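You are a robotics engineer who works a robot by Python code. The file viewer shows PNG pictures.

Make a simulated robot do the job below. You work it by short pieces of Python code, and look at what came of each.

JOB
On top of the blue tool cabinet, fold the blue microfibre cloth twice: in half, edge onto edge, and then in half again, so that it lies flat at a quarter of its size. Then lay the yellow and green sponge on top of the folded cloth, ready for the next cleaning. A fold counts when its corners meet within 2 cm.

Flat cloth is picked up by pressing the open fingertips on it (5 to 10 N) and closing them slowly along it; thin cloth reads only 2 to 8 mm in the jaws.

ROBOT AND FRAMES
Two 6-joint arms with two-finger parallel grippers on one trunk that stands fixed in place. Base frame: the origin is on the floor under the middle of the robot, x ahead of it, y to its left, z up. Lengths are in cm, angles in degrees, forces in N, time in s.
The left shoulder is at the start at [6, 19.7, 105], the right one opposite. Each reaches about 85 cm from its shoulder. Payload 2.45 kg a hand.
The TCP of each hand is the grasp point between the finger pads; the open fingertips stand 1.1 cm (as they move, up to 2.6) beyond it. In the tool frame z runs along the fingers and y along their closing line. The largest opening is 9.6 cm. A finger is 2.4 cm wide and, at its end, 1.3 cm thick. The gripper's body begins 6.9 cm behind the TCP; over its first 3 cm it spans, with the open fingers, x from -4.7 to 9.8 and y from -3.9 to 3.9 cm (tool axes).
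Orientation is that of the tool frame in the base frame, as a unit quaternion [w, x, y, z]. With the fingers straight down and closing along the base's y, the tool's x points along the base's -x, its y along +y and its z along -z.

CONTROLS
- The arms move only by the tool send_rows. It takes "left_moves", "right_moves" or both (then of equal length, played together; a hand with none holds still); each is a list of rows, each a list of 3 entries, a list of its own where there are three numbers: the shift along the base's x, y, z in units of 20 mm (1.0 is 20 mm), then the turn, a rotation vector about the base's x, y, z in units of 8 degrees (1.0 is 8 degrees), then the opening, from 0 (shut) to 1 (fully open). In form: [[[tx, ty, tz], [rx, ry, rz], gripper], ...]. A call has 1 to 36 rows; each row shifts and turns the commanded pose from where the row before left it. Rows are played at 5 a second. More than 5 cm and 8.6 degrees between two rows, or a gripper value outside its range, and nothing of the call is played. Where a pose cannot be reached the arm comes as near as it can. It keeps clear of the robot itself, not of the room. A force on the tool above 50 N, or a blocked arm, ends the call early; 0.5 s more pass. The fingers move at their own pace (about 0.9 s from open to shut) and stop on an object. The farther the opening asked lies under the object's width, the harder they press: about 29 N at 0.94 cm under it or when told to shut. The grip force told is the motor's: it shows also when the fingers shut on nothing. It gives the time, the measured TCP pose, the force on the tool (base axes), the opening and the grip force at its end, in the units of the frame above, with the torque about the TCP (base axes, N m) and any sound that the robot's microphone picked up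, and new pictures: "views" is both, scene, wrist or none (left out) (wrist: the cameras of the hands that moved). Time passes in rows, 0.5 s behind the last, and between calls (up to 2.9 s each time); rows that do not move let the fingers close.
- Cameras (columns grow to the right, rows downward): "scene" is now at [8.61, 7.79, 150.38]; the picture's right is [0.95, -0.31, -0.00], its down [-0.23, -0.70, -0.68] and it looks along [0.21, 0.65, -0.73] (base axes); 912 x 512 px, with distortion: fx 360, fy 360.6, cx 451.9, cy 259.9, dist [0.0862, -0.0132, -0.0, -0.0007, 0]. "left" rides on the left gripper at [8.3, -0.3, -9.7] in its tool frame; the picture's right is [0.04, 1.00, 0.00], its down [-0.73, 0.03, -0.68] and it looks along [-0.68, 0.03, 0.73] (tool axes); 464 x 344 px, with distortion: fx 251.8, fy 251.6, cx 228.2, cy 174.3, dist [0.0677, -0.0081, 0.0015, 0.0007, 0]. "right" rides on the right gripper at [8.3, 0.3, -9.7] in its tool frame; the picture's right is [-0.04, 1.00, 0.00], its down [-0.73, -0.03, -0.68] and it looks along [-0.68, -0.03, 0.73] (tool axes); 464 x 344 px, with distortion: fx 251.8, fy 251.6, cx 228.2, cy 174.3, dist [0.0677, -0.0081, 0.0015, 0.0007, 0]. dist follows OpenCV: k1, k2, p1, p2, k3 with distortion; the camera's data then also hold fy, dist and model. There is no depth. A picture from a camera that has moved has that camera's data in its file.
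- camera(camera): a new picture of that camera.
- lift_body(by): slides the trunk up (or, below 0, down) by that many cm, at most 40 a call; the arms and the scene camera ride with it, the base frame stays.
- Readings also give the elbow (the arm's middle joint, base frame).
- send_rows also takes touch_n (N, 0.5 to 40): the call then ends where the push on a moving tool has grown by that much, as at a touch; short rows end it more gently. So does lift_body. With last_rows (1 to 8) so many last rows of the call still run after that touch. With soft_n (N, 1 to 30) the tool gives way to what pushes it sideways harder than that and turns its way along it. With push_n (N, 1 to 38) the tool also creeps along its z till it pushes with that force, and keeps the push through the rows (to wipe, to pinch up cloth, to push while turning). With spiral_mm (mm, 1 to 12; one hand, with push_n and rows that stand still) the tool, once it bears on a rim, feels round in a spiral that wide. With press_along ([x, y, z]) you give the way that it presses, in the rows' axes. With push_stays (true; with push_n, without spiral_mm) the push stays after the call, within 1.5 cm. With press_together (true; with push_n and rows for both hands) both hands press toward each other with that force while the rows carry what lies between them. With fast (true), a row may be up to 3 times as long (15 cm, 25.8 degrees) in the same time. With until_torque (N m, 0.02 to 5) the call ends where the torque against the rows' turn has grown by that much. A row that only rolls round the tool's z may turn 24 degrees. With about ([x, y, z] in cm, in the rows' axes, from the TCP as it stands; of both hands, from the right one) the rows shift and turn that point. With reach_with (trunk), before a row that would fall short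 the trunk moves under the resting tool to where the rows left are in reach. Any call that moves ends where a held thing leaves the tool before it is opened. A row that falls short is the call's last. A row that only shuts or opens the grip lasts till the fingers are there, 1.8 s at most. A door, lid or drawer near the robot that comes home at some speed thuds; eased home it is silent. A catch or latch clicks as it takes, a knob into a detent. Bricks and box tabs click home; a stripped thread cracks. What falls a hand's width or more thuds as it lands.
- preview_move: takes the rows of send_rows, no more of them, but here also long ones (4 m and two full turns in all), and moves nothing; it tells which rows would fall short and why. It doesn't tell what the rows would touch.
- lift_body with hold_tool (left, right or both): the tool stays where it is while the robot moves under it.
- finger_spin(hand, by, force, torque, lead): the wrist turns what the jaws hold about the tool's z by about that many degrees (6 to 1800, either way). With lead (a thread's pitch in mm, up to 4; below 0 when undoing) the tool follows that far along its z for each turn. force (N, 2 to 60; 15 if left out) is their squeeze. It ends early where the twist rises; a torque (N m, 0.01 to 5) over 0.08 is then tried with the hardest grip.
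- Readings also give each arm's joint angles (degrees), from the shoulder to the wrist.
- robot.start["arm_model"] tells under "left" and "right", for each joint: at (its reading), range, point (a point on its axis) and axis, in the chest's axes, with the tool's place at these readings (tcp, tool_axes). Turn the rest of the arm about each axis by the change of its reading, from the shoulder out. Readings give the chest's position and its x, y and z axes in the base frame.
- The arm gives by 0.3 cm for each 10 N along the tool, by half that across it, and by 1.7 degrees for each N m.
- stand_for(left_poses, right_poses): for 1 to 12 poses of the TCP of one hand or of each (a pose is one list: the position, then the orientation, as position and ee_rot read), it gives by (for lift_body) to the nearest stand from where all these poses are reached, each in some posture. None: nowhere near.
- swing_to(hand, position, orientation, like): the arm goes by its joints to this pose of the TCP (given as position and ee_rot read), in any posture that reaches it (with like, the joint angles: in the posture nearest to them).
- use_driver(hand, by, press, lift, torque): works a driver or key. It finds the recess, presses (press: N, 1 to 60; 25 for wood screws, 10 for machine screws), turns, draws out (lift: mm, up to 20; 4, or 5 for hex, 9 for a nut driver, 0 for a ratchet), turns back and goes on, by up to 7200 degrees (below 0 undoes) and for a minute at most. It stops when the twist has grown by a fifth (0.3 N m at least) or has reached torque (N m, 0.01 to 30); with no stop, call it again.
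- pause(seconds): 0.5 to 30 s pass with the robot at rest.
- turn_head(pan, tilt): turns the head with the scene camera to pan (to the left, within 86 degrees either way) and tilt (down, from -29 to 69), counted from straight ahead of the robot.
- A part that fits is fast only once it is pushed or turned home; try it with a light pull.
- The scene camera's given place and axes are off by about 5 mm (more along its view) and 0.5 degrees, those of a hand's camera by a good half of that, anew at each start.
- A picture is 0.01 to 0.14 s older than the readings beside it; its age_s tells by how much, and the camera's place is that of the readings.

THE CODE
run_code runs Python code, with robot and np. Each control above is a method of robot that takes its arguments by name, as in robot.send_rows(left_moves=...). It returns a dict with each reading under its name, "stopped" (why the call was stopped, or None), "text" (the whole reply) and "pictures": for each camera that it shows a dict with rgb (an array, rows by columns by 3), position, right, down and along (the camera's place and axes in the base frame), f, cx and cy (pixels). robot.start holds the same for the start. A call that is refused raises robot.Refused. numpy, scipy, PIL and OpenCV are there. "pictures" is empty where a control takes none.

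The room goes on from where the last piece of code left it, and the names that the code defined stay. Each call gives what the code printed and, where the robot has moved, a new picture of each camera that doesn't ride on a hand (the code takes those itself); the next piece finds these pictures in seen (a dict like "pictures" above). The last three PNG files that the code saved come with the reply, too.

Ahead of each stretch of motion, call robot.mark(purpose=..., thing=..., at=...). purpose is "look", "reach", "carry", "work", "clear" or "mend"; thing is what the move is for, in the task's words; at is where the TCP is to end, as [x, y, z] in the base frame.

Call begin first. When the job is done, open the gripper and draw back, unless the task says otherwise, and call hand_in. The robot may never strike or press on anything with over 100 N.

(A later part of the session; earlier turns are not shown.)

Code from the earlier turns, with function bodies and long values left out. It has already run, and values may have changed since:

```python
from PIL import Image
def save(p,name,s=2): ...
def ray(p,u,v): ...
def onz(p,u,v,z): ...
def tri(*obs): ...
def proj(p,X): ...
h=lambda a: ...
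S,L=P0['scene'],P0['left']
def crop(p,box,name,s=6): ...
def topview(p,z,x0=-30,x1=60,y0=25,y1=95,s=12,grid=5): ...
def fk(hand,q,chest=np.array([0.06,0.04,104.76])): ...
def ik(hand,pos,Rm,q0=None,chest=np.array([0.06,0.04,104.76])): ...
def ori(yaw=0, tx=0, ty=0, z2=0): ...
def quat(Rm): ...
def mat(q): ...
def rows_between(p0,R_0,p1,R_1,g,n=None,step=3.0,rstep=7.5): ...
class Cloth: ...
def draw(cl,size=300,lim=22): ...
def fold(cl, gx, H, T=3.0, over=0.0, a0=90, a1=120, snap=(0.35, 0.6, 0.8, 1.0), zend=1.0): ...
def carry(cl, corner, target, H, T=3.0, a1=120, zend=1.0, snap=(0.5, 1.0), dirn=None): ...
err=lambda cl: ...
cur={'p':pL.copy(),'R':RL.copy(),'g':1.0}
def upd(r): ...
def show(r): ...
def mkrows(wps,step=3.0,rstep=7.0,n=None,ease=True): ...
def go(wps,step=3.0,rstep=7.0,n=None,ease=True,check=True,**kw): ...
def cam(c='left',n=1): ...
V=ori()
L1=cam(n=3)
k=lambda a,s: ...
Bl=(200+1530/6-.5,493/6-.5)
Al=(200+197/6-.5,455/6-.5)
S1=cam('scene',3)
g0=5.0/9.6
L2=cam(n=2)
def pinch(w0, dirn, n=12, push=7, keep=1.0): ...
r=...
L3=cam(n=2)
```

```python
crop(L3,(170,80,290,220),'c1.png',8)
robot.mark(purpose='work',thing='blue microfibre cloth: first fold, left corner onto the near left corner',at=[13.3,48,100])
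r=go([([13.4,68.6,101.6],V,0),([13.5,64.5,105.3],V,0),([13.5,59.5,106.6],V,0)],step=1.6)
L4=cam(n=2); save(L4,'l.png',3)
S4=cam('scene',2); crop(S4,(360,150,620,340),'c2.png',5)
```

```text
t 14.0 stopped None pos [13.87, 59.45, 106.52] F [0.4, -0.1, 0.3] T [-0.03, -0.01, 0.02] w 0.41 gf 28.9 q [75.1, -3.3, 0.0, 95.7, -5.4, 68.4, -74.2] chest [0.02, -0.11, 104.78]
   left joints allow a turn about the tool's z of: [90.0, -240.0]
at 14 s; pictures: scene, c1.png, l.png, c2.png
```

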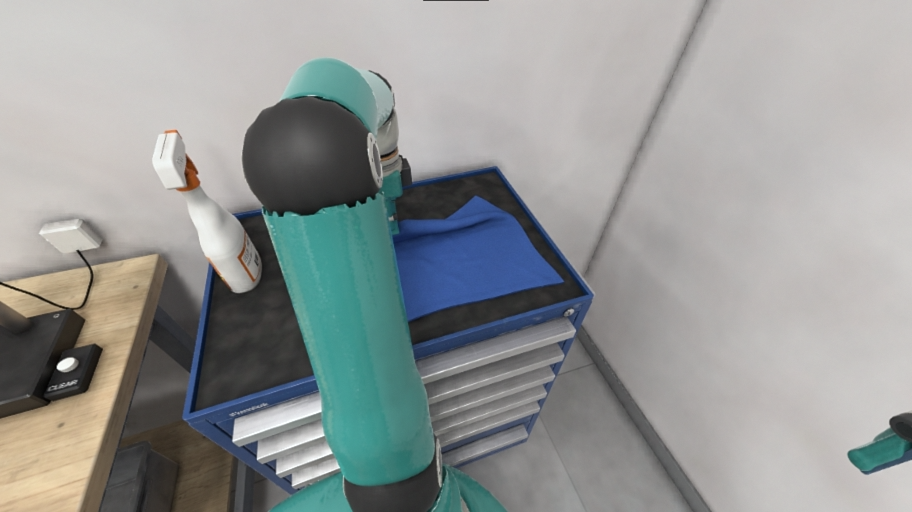

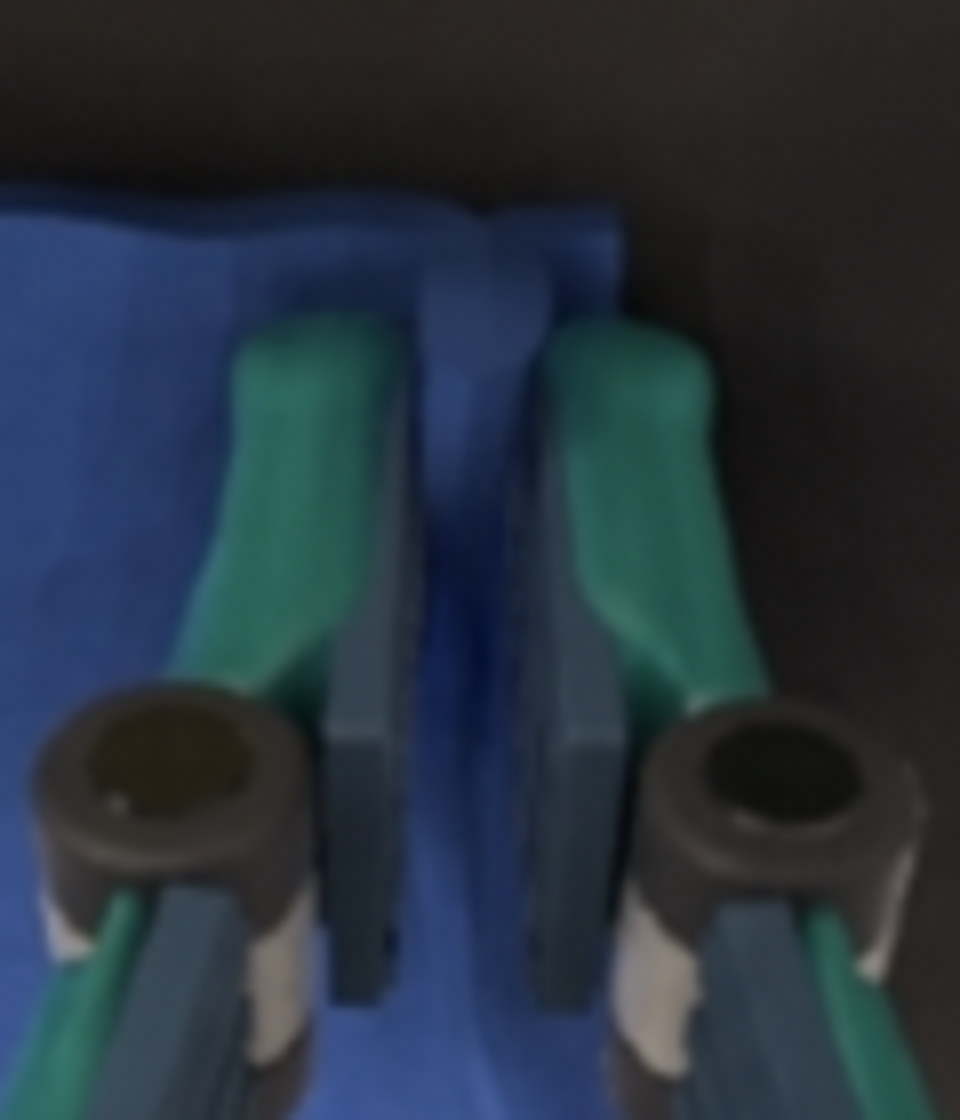

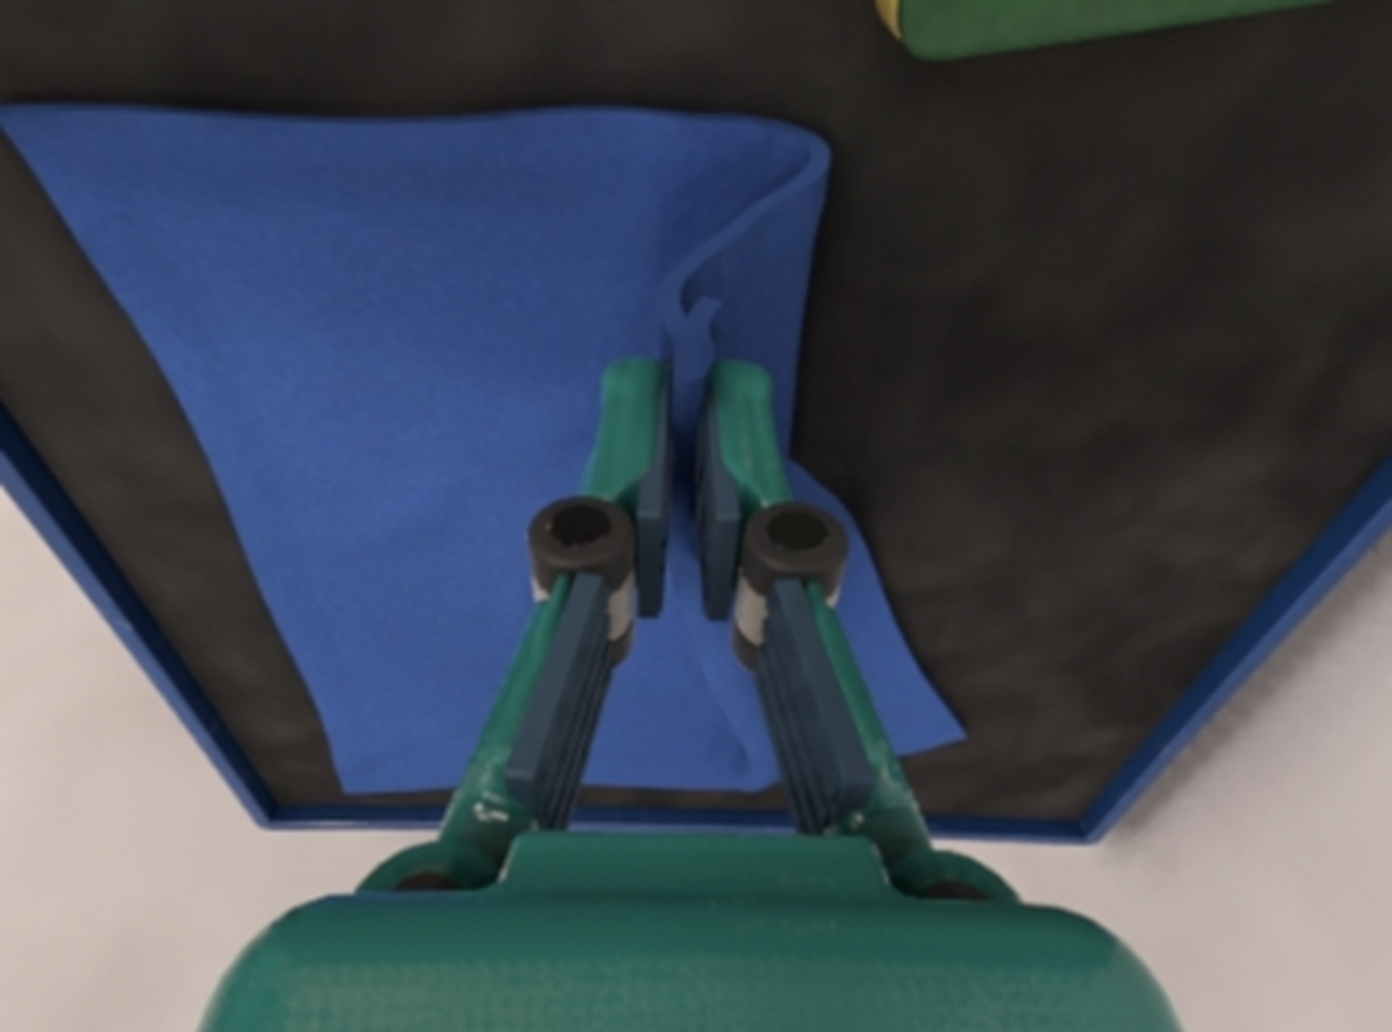

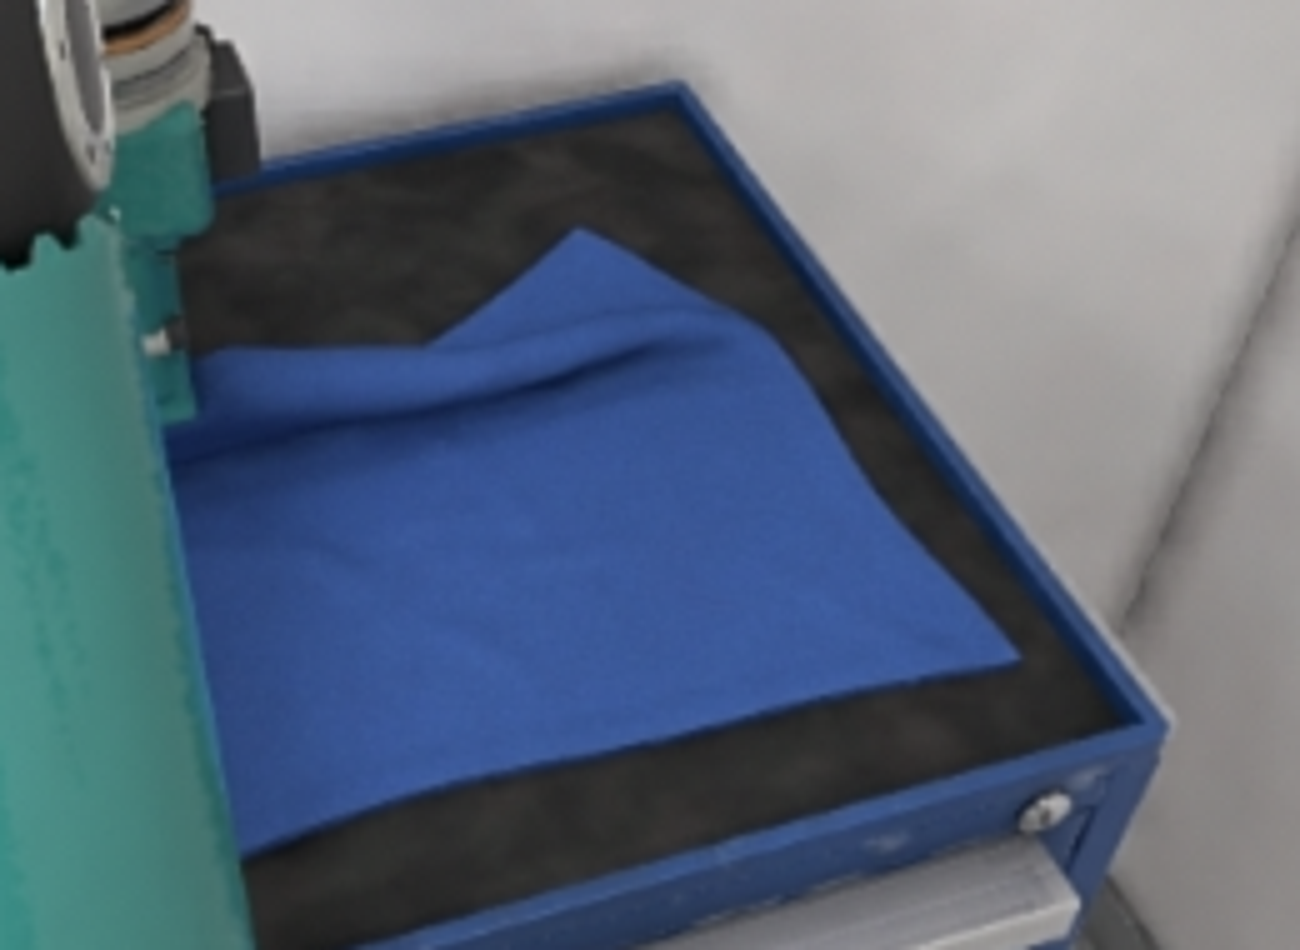

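```python
def onx(p,u,v,x):
    o,d=ray(p,u,v); return o+d*(x-o[0])/d[0]
crop(L4,(190,25,300,135),'c1.png',10)
Image.fromarray(topview(S4,96.1,0,50,35,85,s=20)).save('t1.png')
for a in [(600,110),(700,114),(780,125),(812,140),(821,158),(810,180),(760,213),(700,256),(675,285),(672,310),(682,345),(690,375),(703,345),(702,320),(712,300)]:
    print(a,onx(L4,*k(a,3),12.2), onx(L4,*k(a,3),11.2))
print('B',onz(L4,*k((965,738),3),96.1),'A',onz(L4,*k((343,792),3),96.1),'D',onz(L4,*k((-5,108),3),96.1))
```

```text
(600, 110) [12.2  56.85 90.84] [11.2  57.21 94.68]
(700, 114) [12.2  59.85 90.77] [11.2  59.76 94.61]
(780, 125) [12.2  62.21 91.55] [11.2  61.77 95.28]
(812, 140) [12.2  63.01 92.86] [11.2  62.44 96.39]
(821, 158) [12.2  63.08 94.37] [11.2  62.5  97.67]
(810, 180) [12.2  62.59 96.08] [11.2  62.09 99.13]
(760, 213) [12.2  61.17 98.38] [ 11.2   60.88 101.08]
(700, 256) [ 12.2   59.76 100.84] [ 11.2   59.68 103.16]
(675, 285) [ 12.2   59.26 102.21] [ 11.2   59.26 104.33]
(672, 310) [ 12.2   59.22 103.24] [ 11.2   59.22 105.2 ]
(682, 345) [ 12.2   59.41 104.5 ] [ 11.2   59.39 106.27]
(690, 375) [ 12.2   59.55 105.46] [ 11.2   59.51 107.09]
(703, 345) [ 12.2   59.78 104.48] [ 11.2   59.7  106.25]
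(702, 320) [ 12.2   59.77 103.58] [ 11.2   59.69 105.49]
(712, 300) [ 12.2   59.97 102.78] [ 11.2   59.86 104.82]
B [37.59 73.85 96.1 ] A [44.06 42.67 96.1 ] D [11.67 43.37 96.1 ]
at 14 s; pictures: c1.png, t1.png
```

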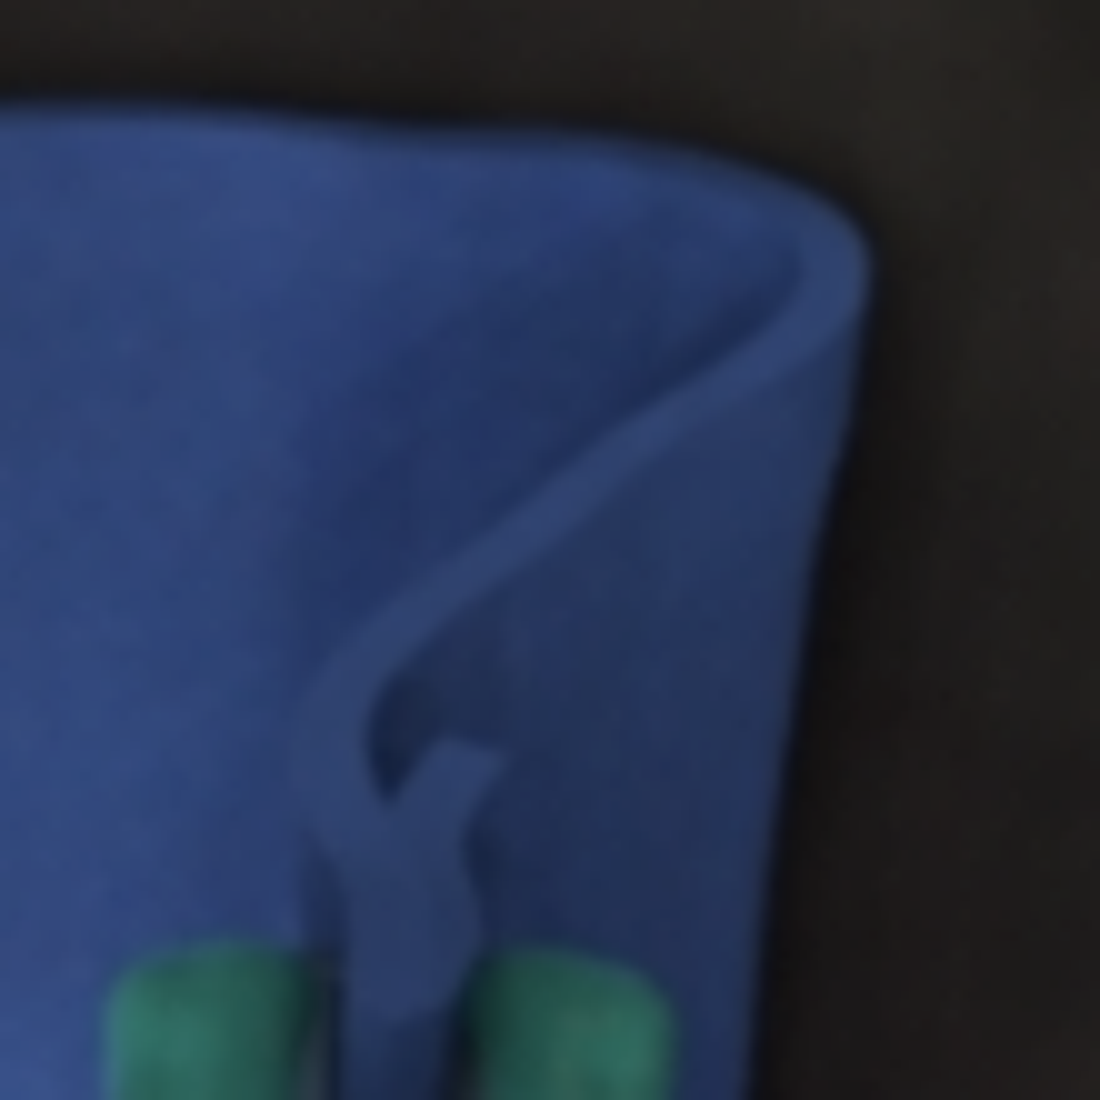

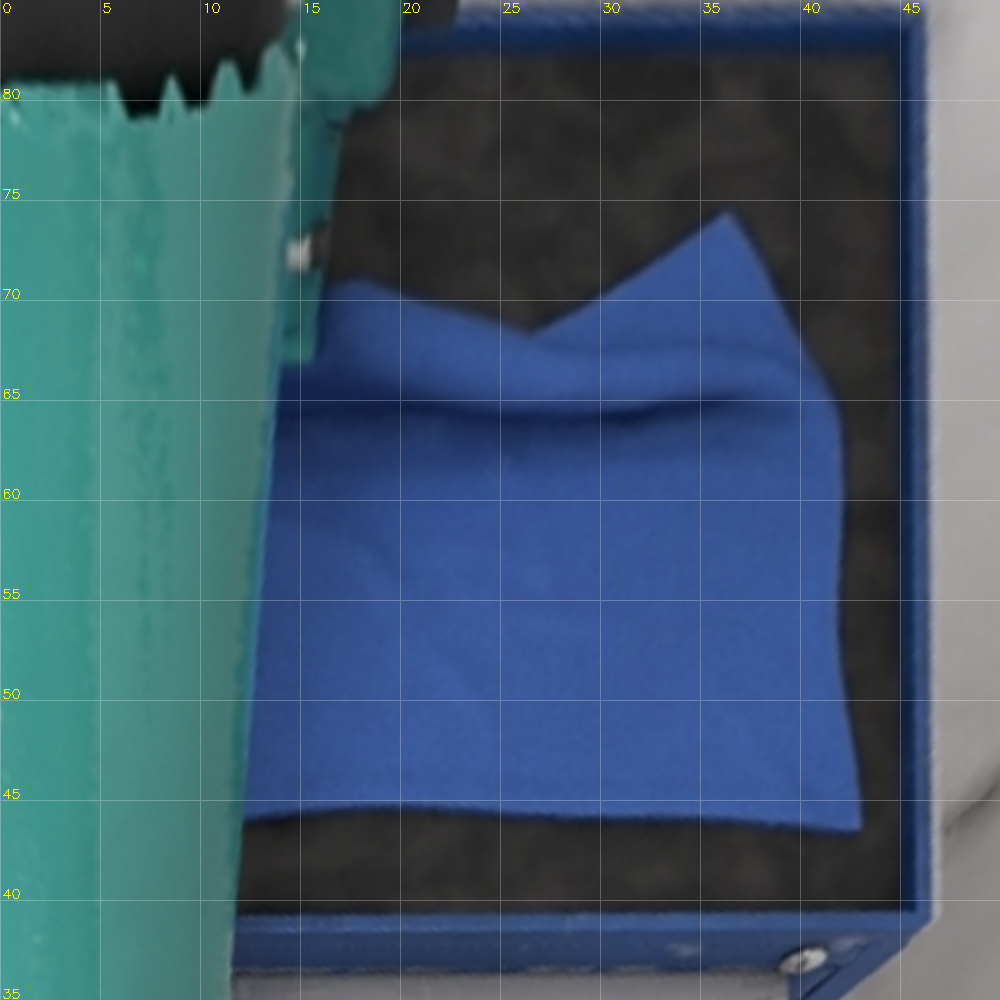

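```python
r=go([([13.5,54,104.4],V,0),([13.1,49.5,100.2],V,0)],step=1.5)
L5=cam(n=2); save(L5,'l.png',3)
S5=cam('scene',2); crop(S5,(360,150,620,340),'c2.png',5)
Image.fromarray(topview(L5,96.1,5,50,35,80,s=22)).save('t1.png')
```

```text
t 16.8 stopped None pos [12.81, 49.47, 100.18] F [0.6, 0.4, 0.2] T [0.02, -0.03, 0.01] w 0.41 gf 28.8 q [73.0, -14.5, 0.0, 124.9, -7.3, 50.6, -69.5] chest [0.07, -0.03, 104.91]
   left joints allow a turn about the tool's z of: [100.0, -240.0]
at 17 s; pictures: scene, l.png, c2.png, t1.png
```

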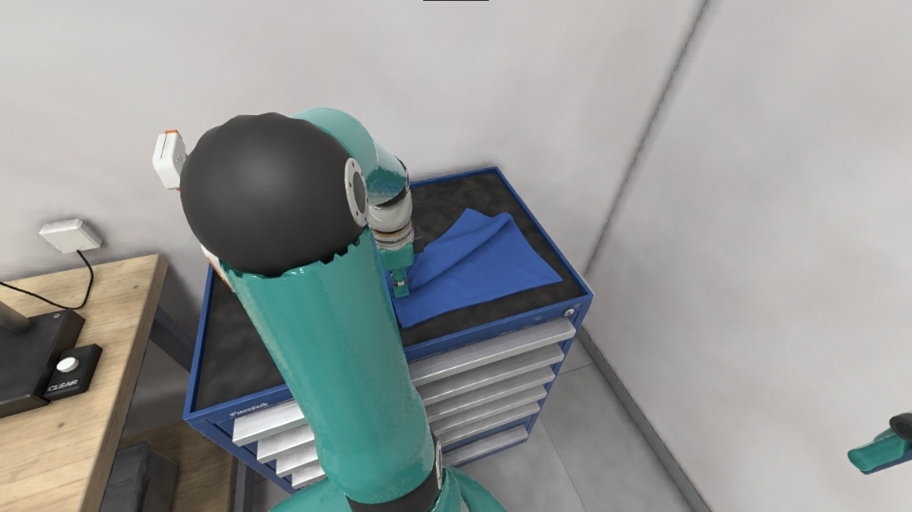

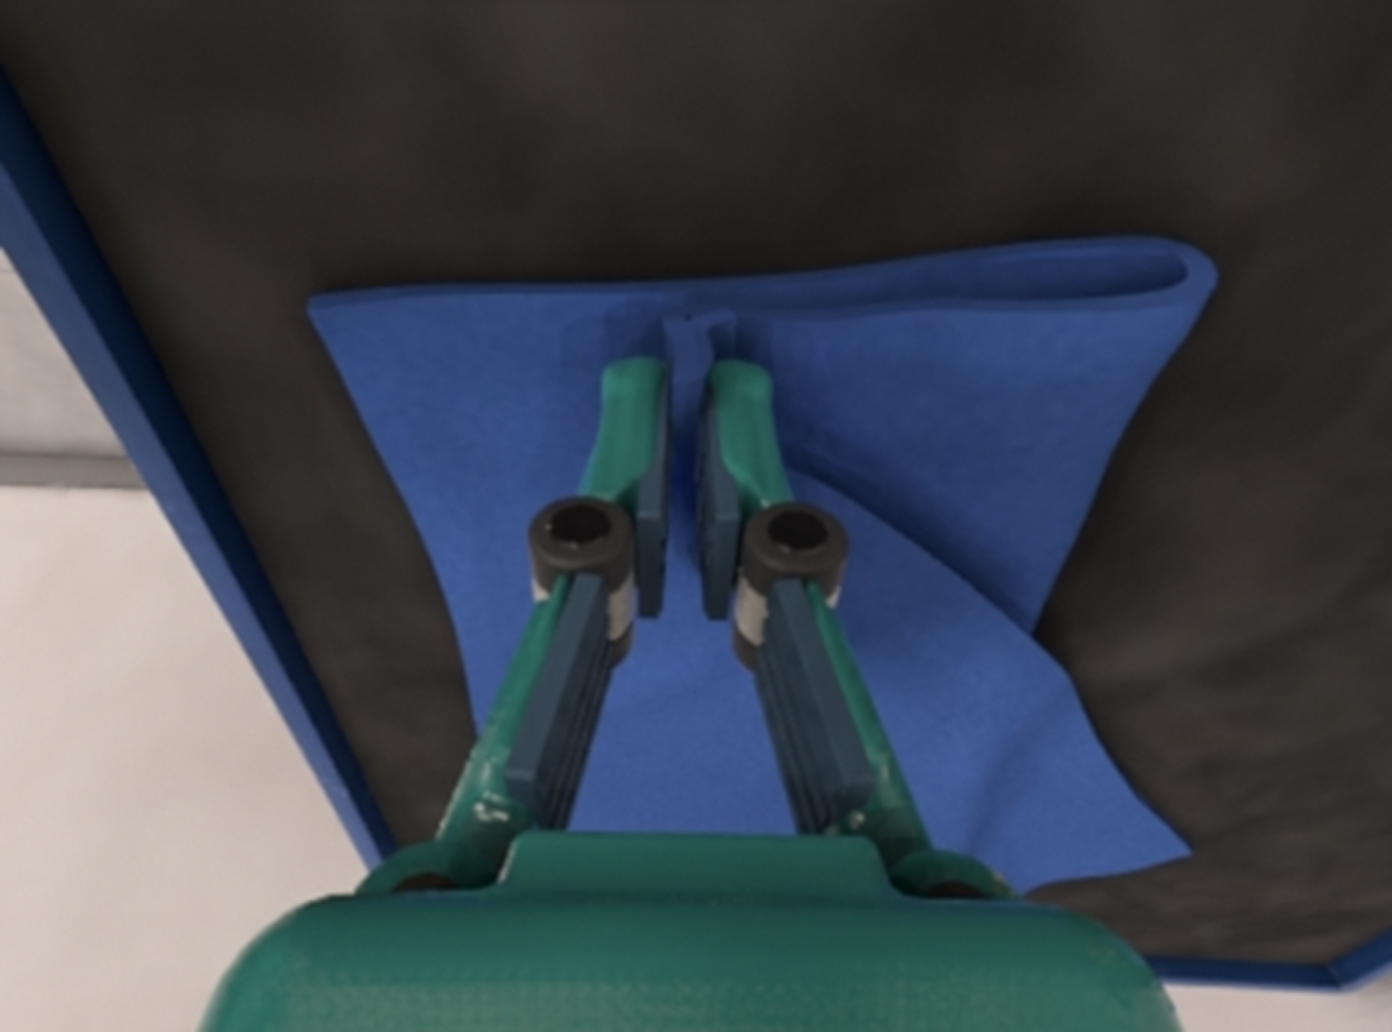

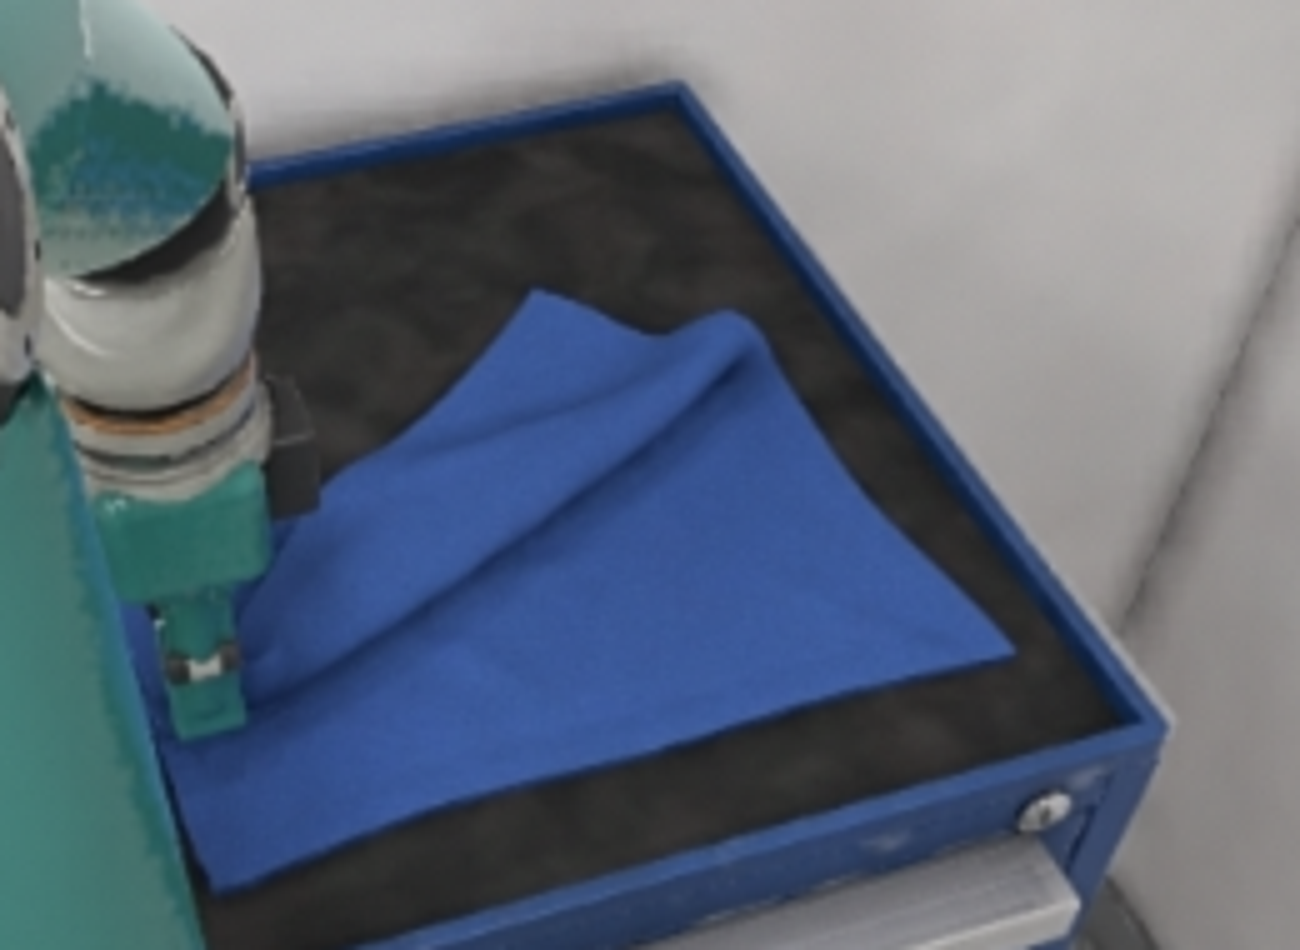

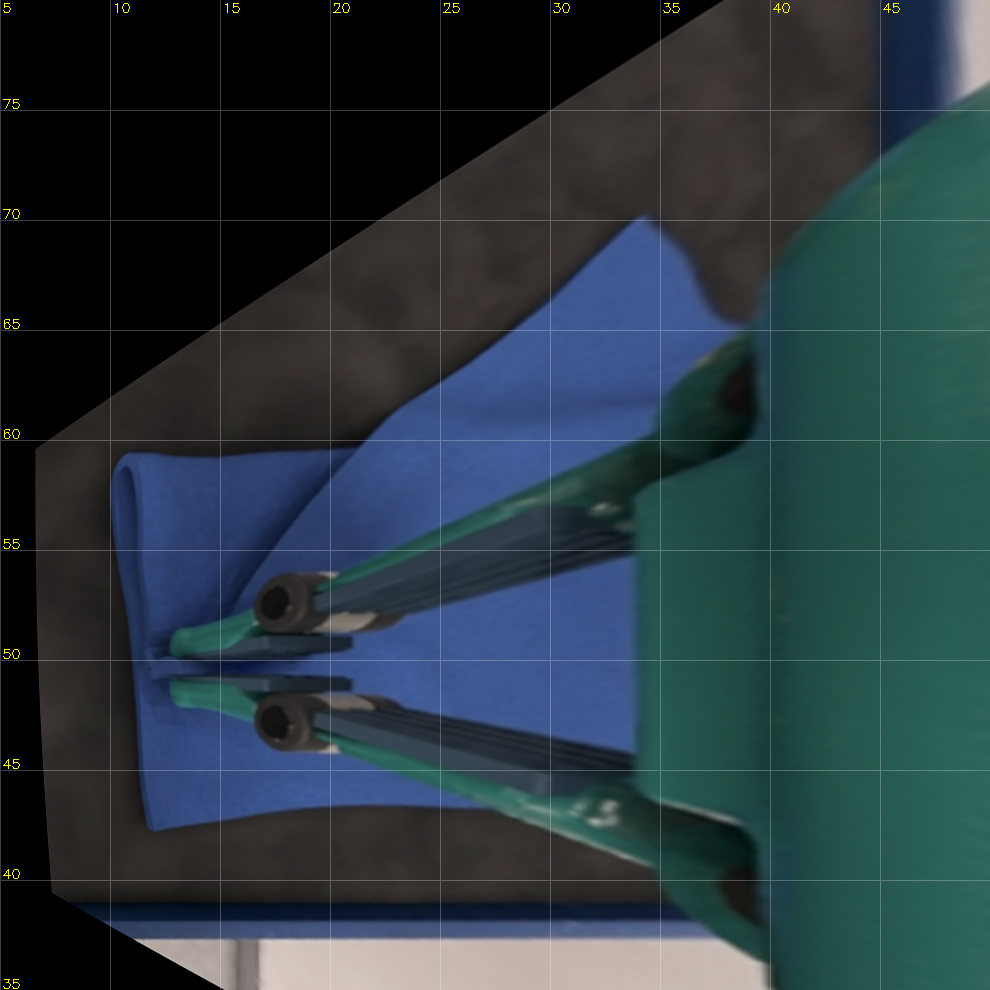

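```python
r=go([([13.1,48.1,100.1],V,0)],n=3)
robot.mark(purpose='clear',thing='left corner of the blue microfibre cloth',at=[13.1,45.3,100.3])
r=go([([13.1,45.3,100.2],V,6/9.6)],n=5,ease=False)
L6=cam(n=2); save(L6,'l.png',3)
S6=cam('scene',2); crop(S6,(360,150,620,340),'c2.png',5)
Image.fromarray(topview(L6,96.1,5,50,35,80,s=22)).save('t1.png')
```

```text
t 18.0 stopped None pos [13.04, 47.94, 100.2] F [-0.7, 1.3, 0.6] T [-0.02, -0.01, 0.02] w 0.41 gf 28.9 q [71.4, -16.5, 0.0, 127.7, -8.2, 50.1, -66.8] chest [0.07, -0.02, 104.91]
   left joints allow a turn about the tool's z of: [100.0, -240.0]
t 19.5 stopped None pos [13.11, 45.49, 99.98] F [1.0, 0.0, 0.0] T [-0.02, -0.02, 0.02] w 5.95 gf 0.1 q [68.6, -20.0, 0.0, 132.2, -9.7, 49.4, -63.5] chest [0.07, -0.02, 104.91]
   left joints allow a turn about the tool's z of: [110.0, -230.0]
at 19 s; pictures: scene, l.png, c2.png, t1.png
```

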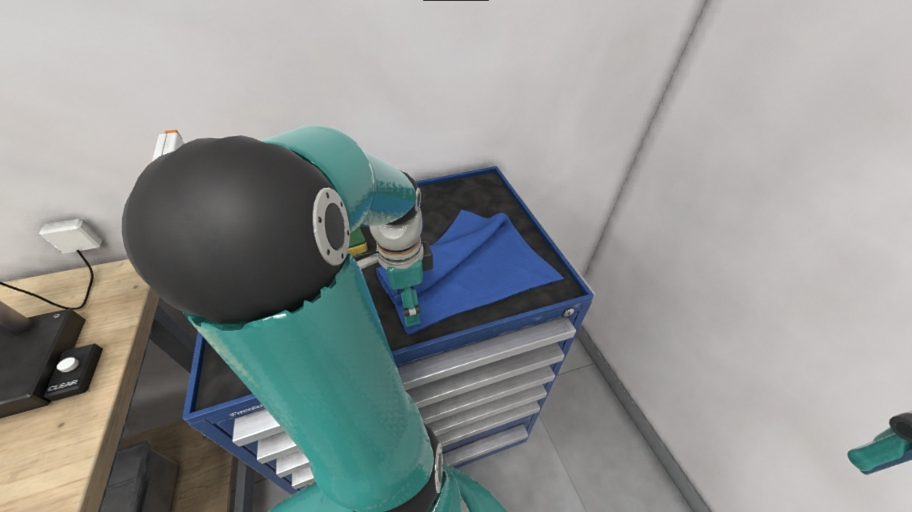

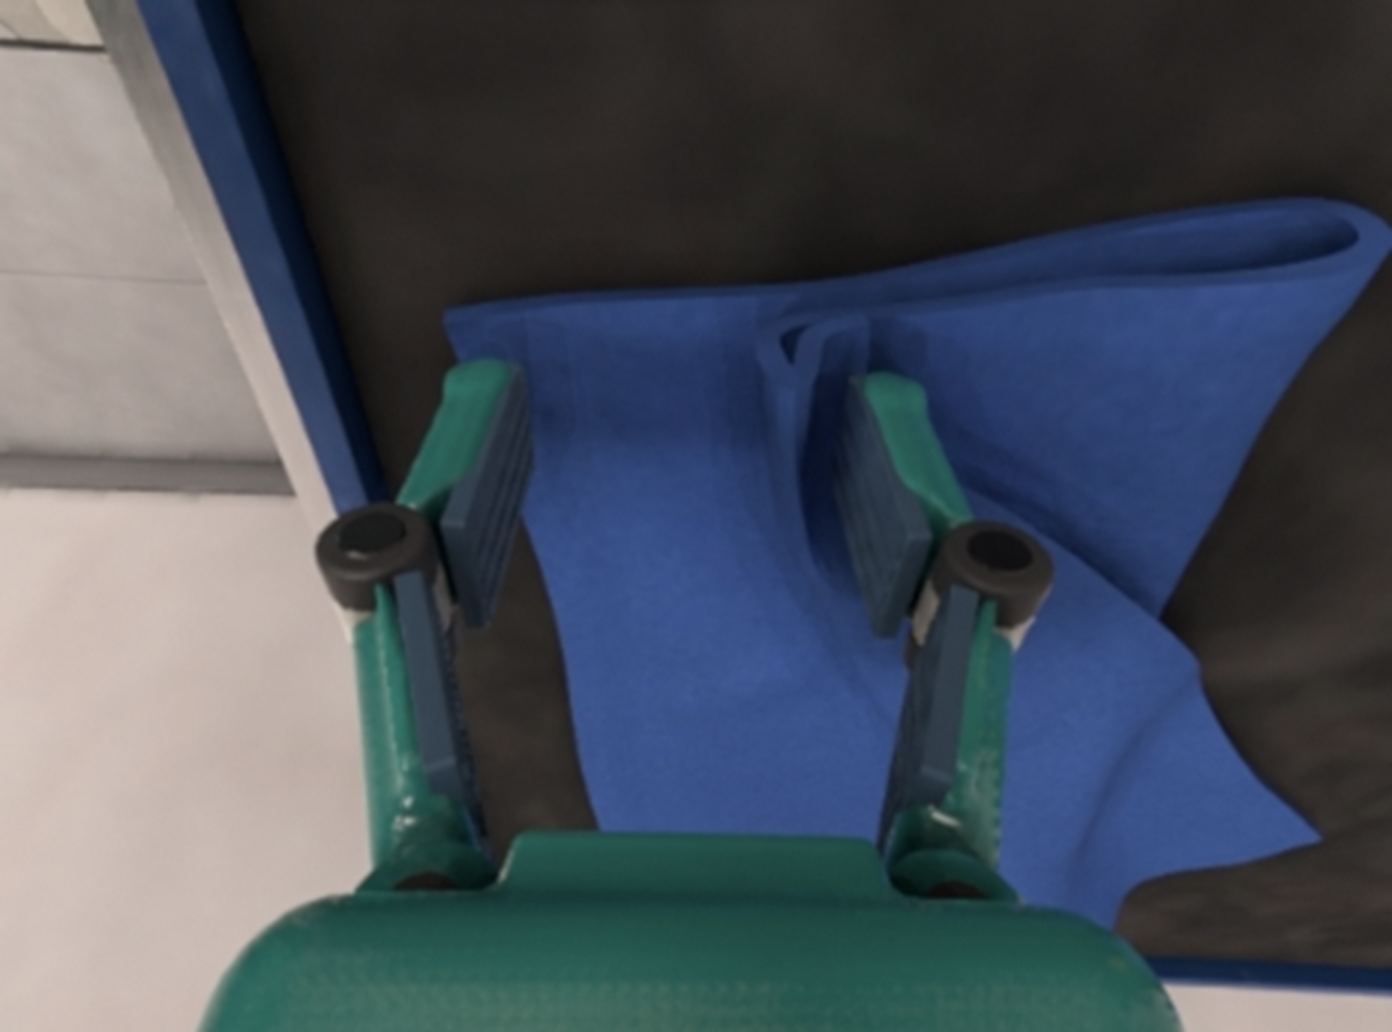

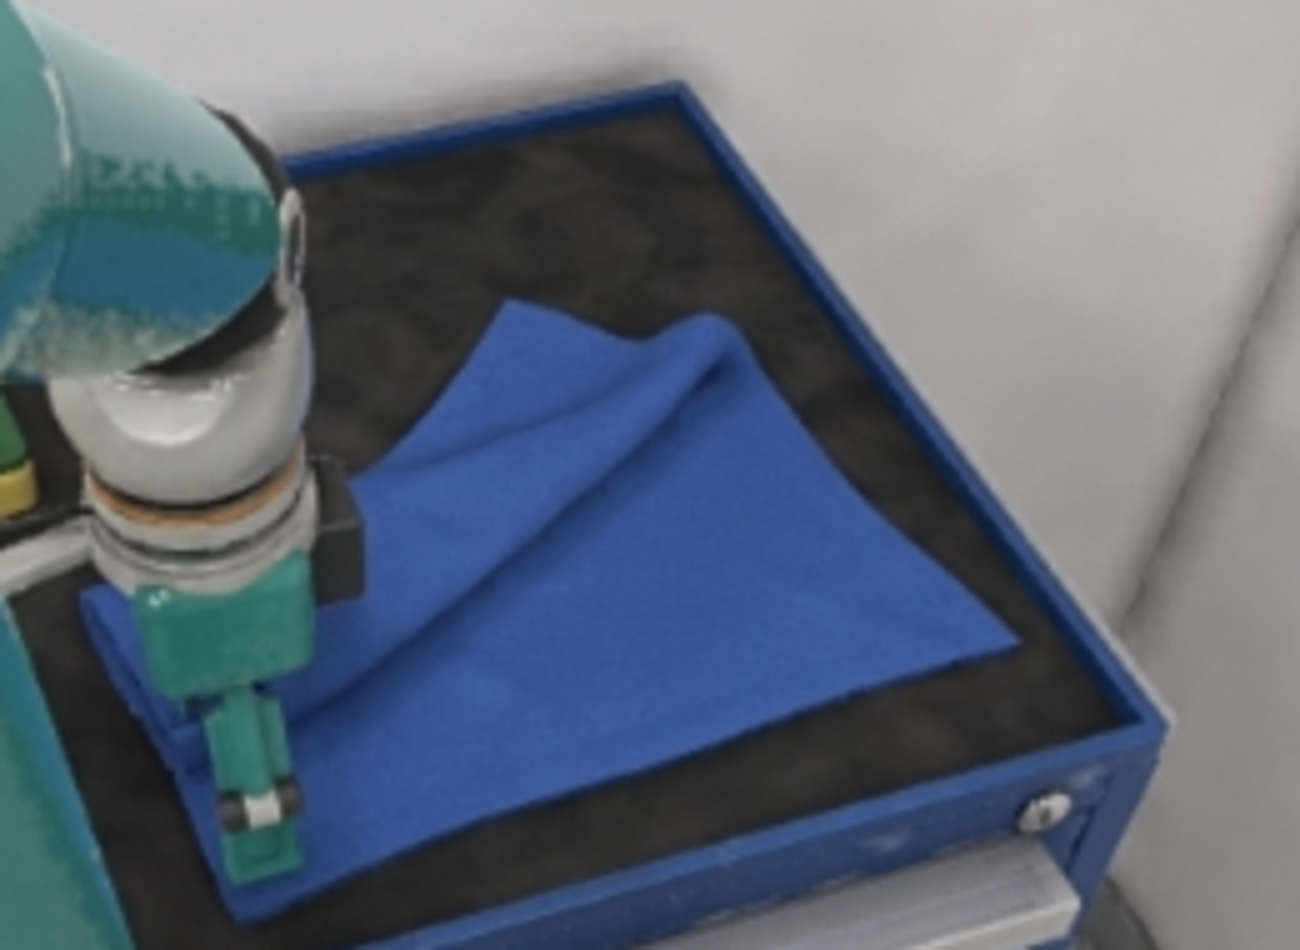

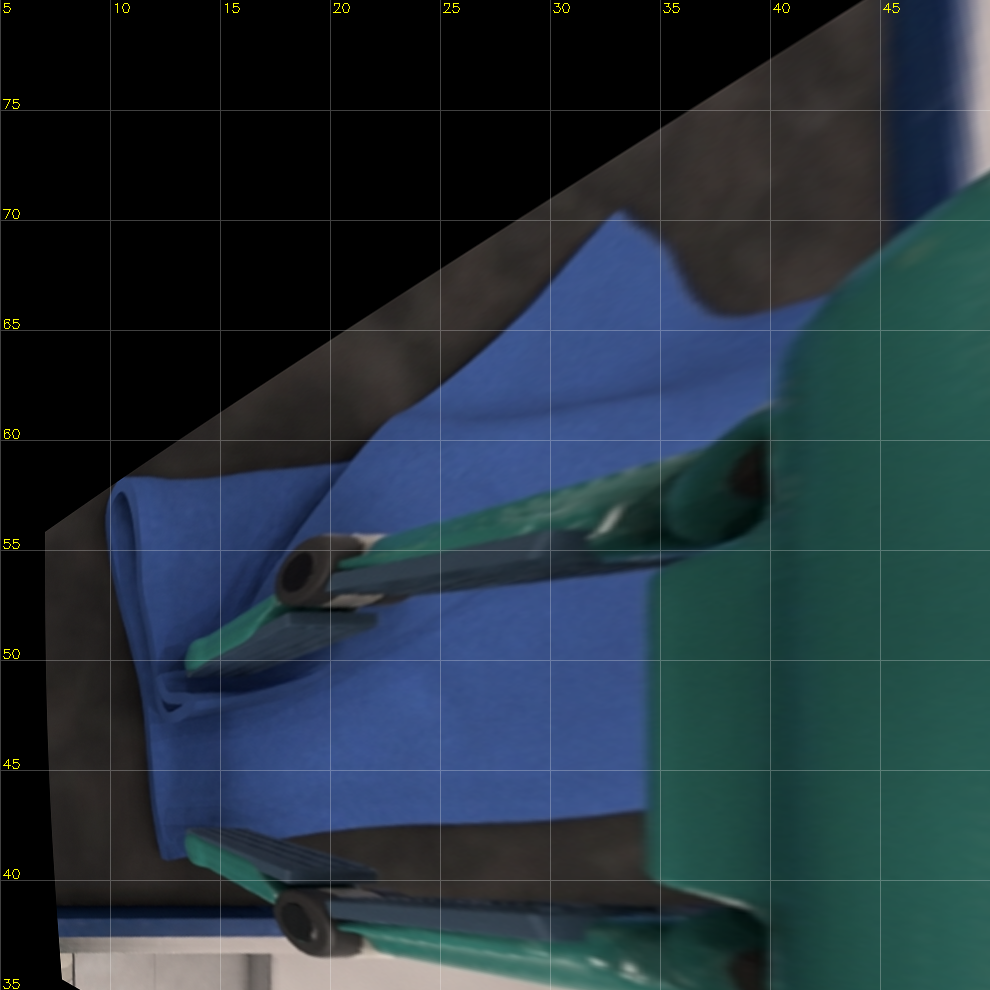

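```python
L6=cam(n=6)
def ecrop(p,box,name,s=8,gain=2.2):
    a=p['rgb'][box[1]:box[3],box[0]:box[2]].astype(float)
    b=a[...,2]; m=(b>a[...,0]*1.5)&(b>a[...,1]*1.25)
    lo,hi=(np.percentile(b[m],[0.5,99.5]) if m.sum()>50 else (30,160))
    a=np.clip((a-lo*.6)/(hi-lo*.6)*255,0,255).astype('u1')
    g=np.stack([a[...,2]*.55+a[...,0]*.45,a[...,2]*.5+a[...,1]*.5,a[...,2]],-1).astype('u1')
    Image.fromarray(g).resize((a.shape[1]*s,a.shape[0]*s),Image.BICUBIC).save(name)
ecrop(L6,(220,80,350,220),'c1.png',8)
S6=cam('scene',6); ecrop(S6,(370,195,570,345),'c2.png',7)
```

```text
at 19 s; pictures: c1.png, c2.png
```

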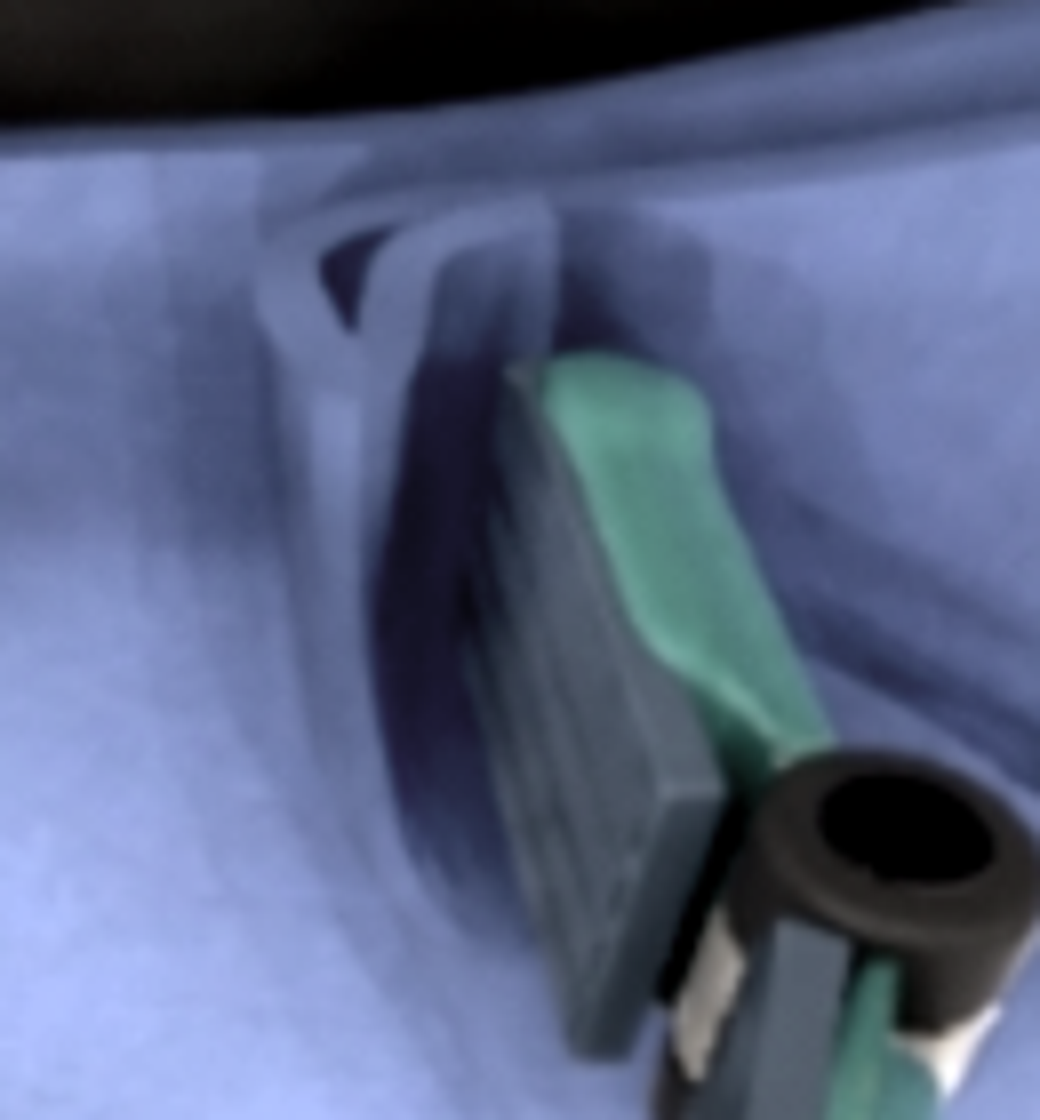

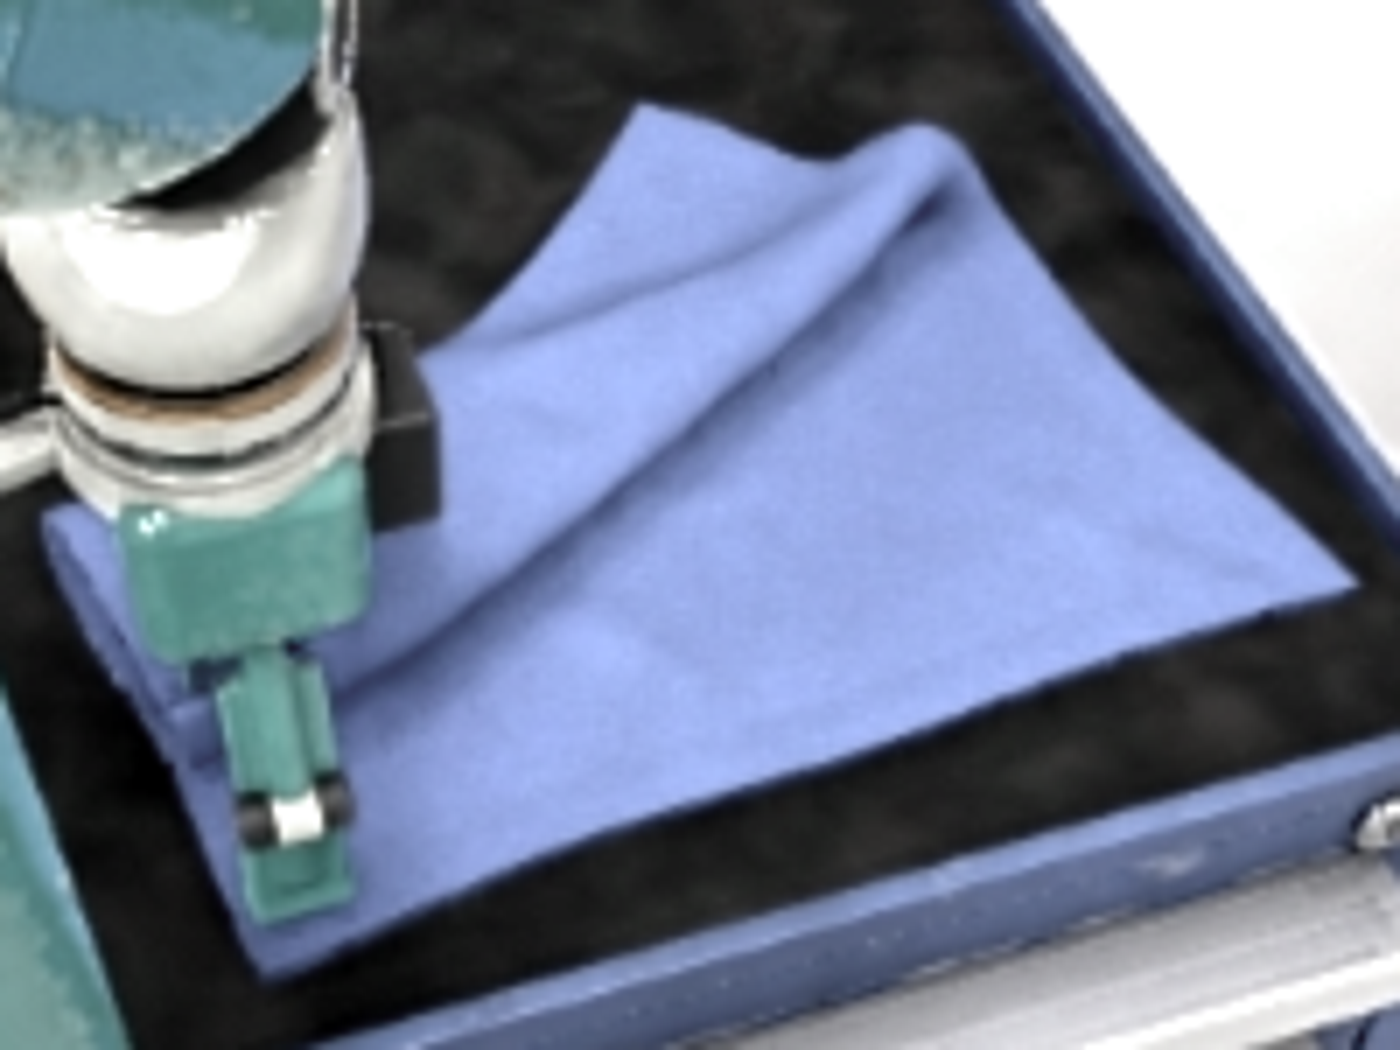

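```python
robot.mark(purpose='work',thing='blue microfibre cloth: smooth the left corner open',at=[13.2,41.0,100.0])
r=go([([13.2,43.3,99.9],V,5/9.6)],n=4,ease=False)
L7=cam(n=4); save(L7,'l.png',3)
ecrop(L7,(200,70,350,220),'c1.png',7)
```

```text
t 20.6 stopped None pos [13.15, 43.44, 100.09] F [0.5, 0.1, -0.3] T [0.01, 0.02, 0.01] w 4.99 gf 0.1 q [66.5, -23.1, 0.0, 135.9, -10.1, 49.0, -61.2] chest [0.06, -0.03, 104.91]
   left joints allow a turn about the tool's z of: [110.0, -230.0]
at 21 s; pictures: scene, l.png, c1.png
```

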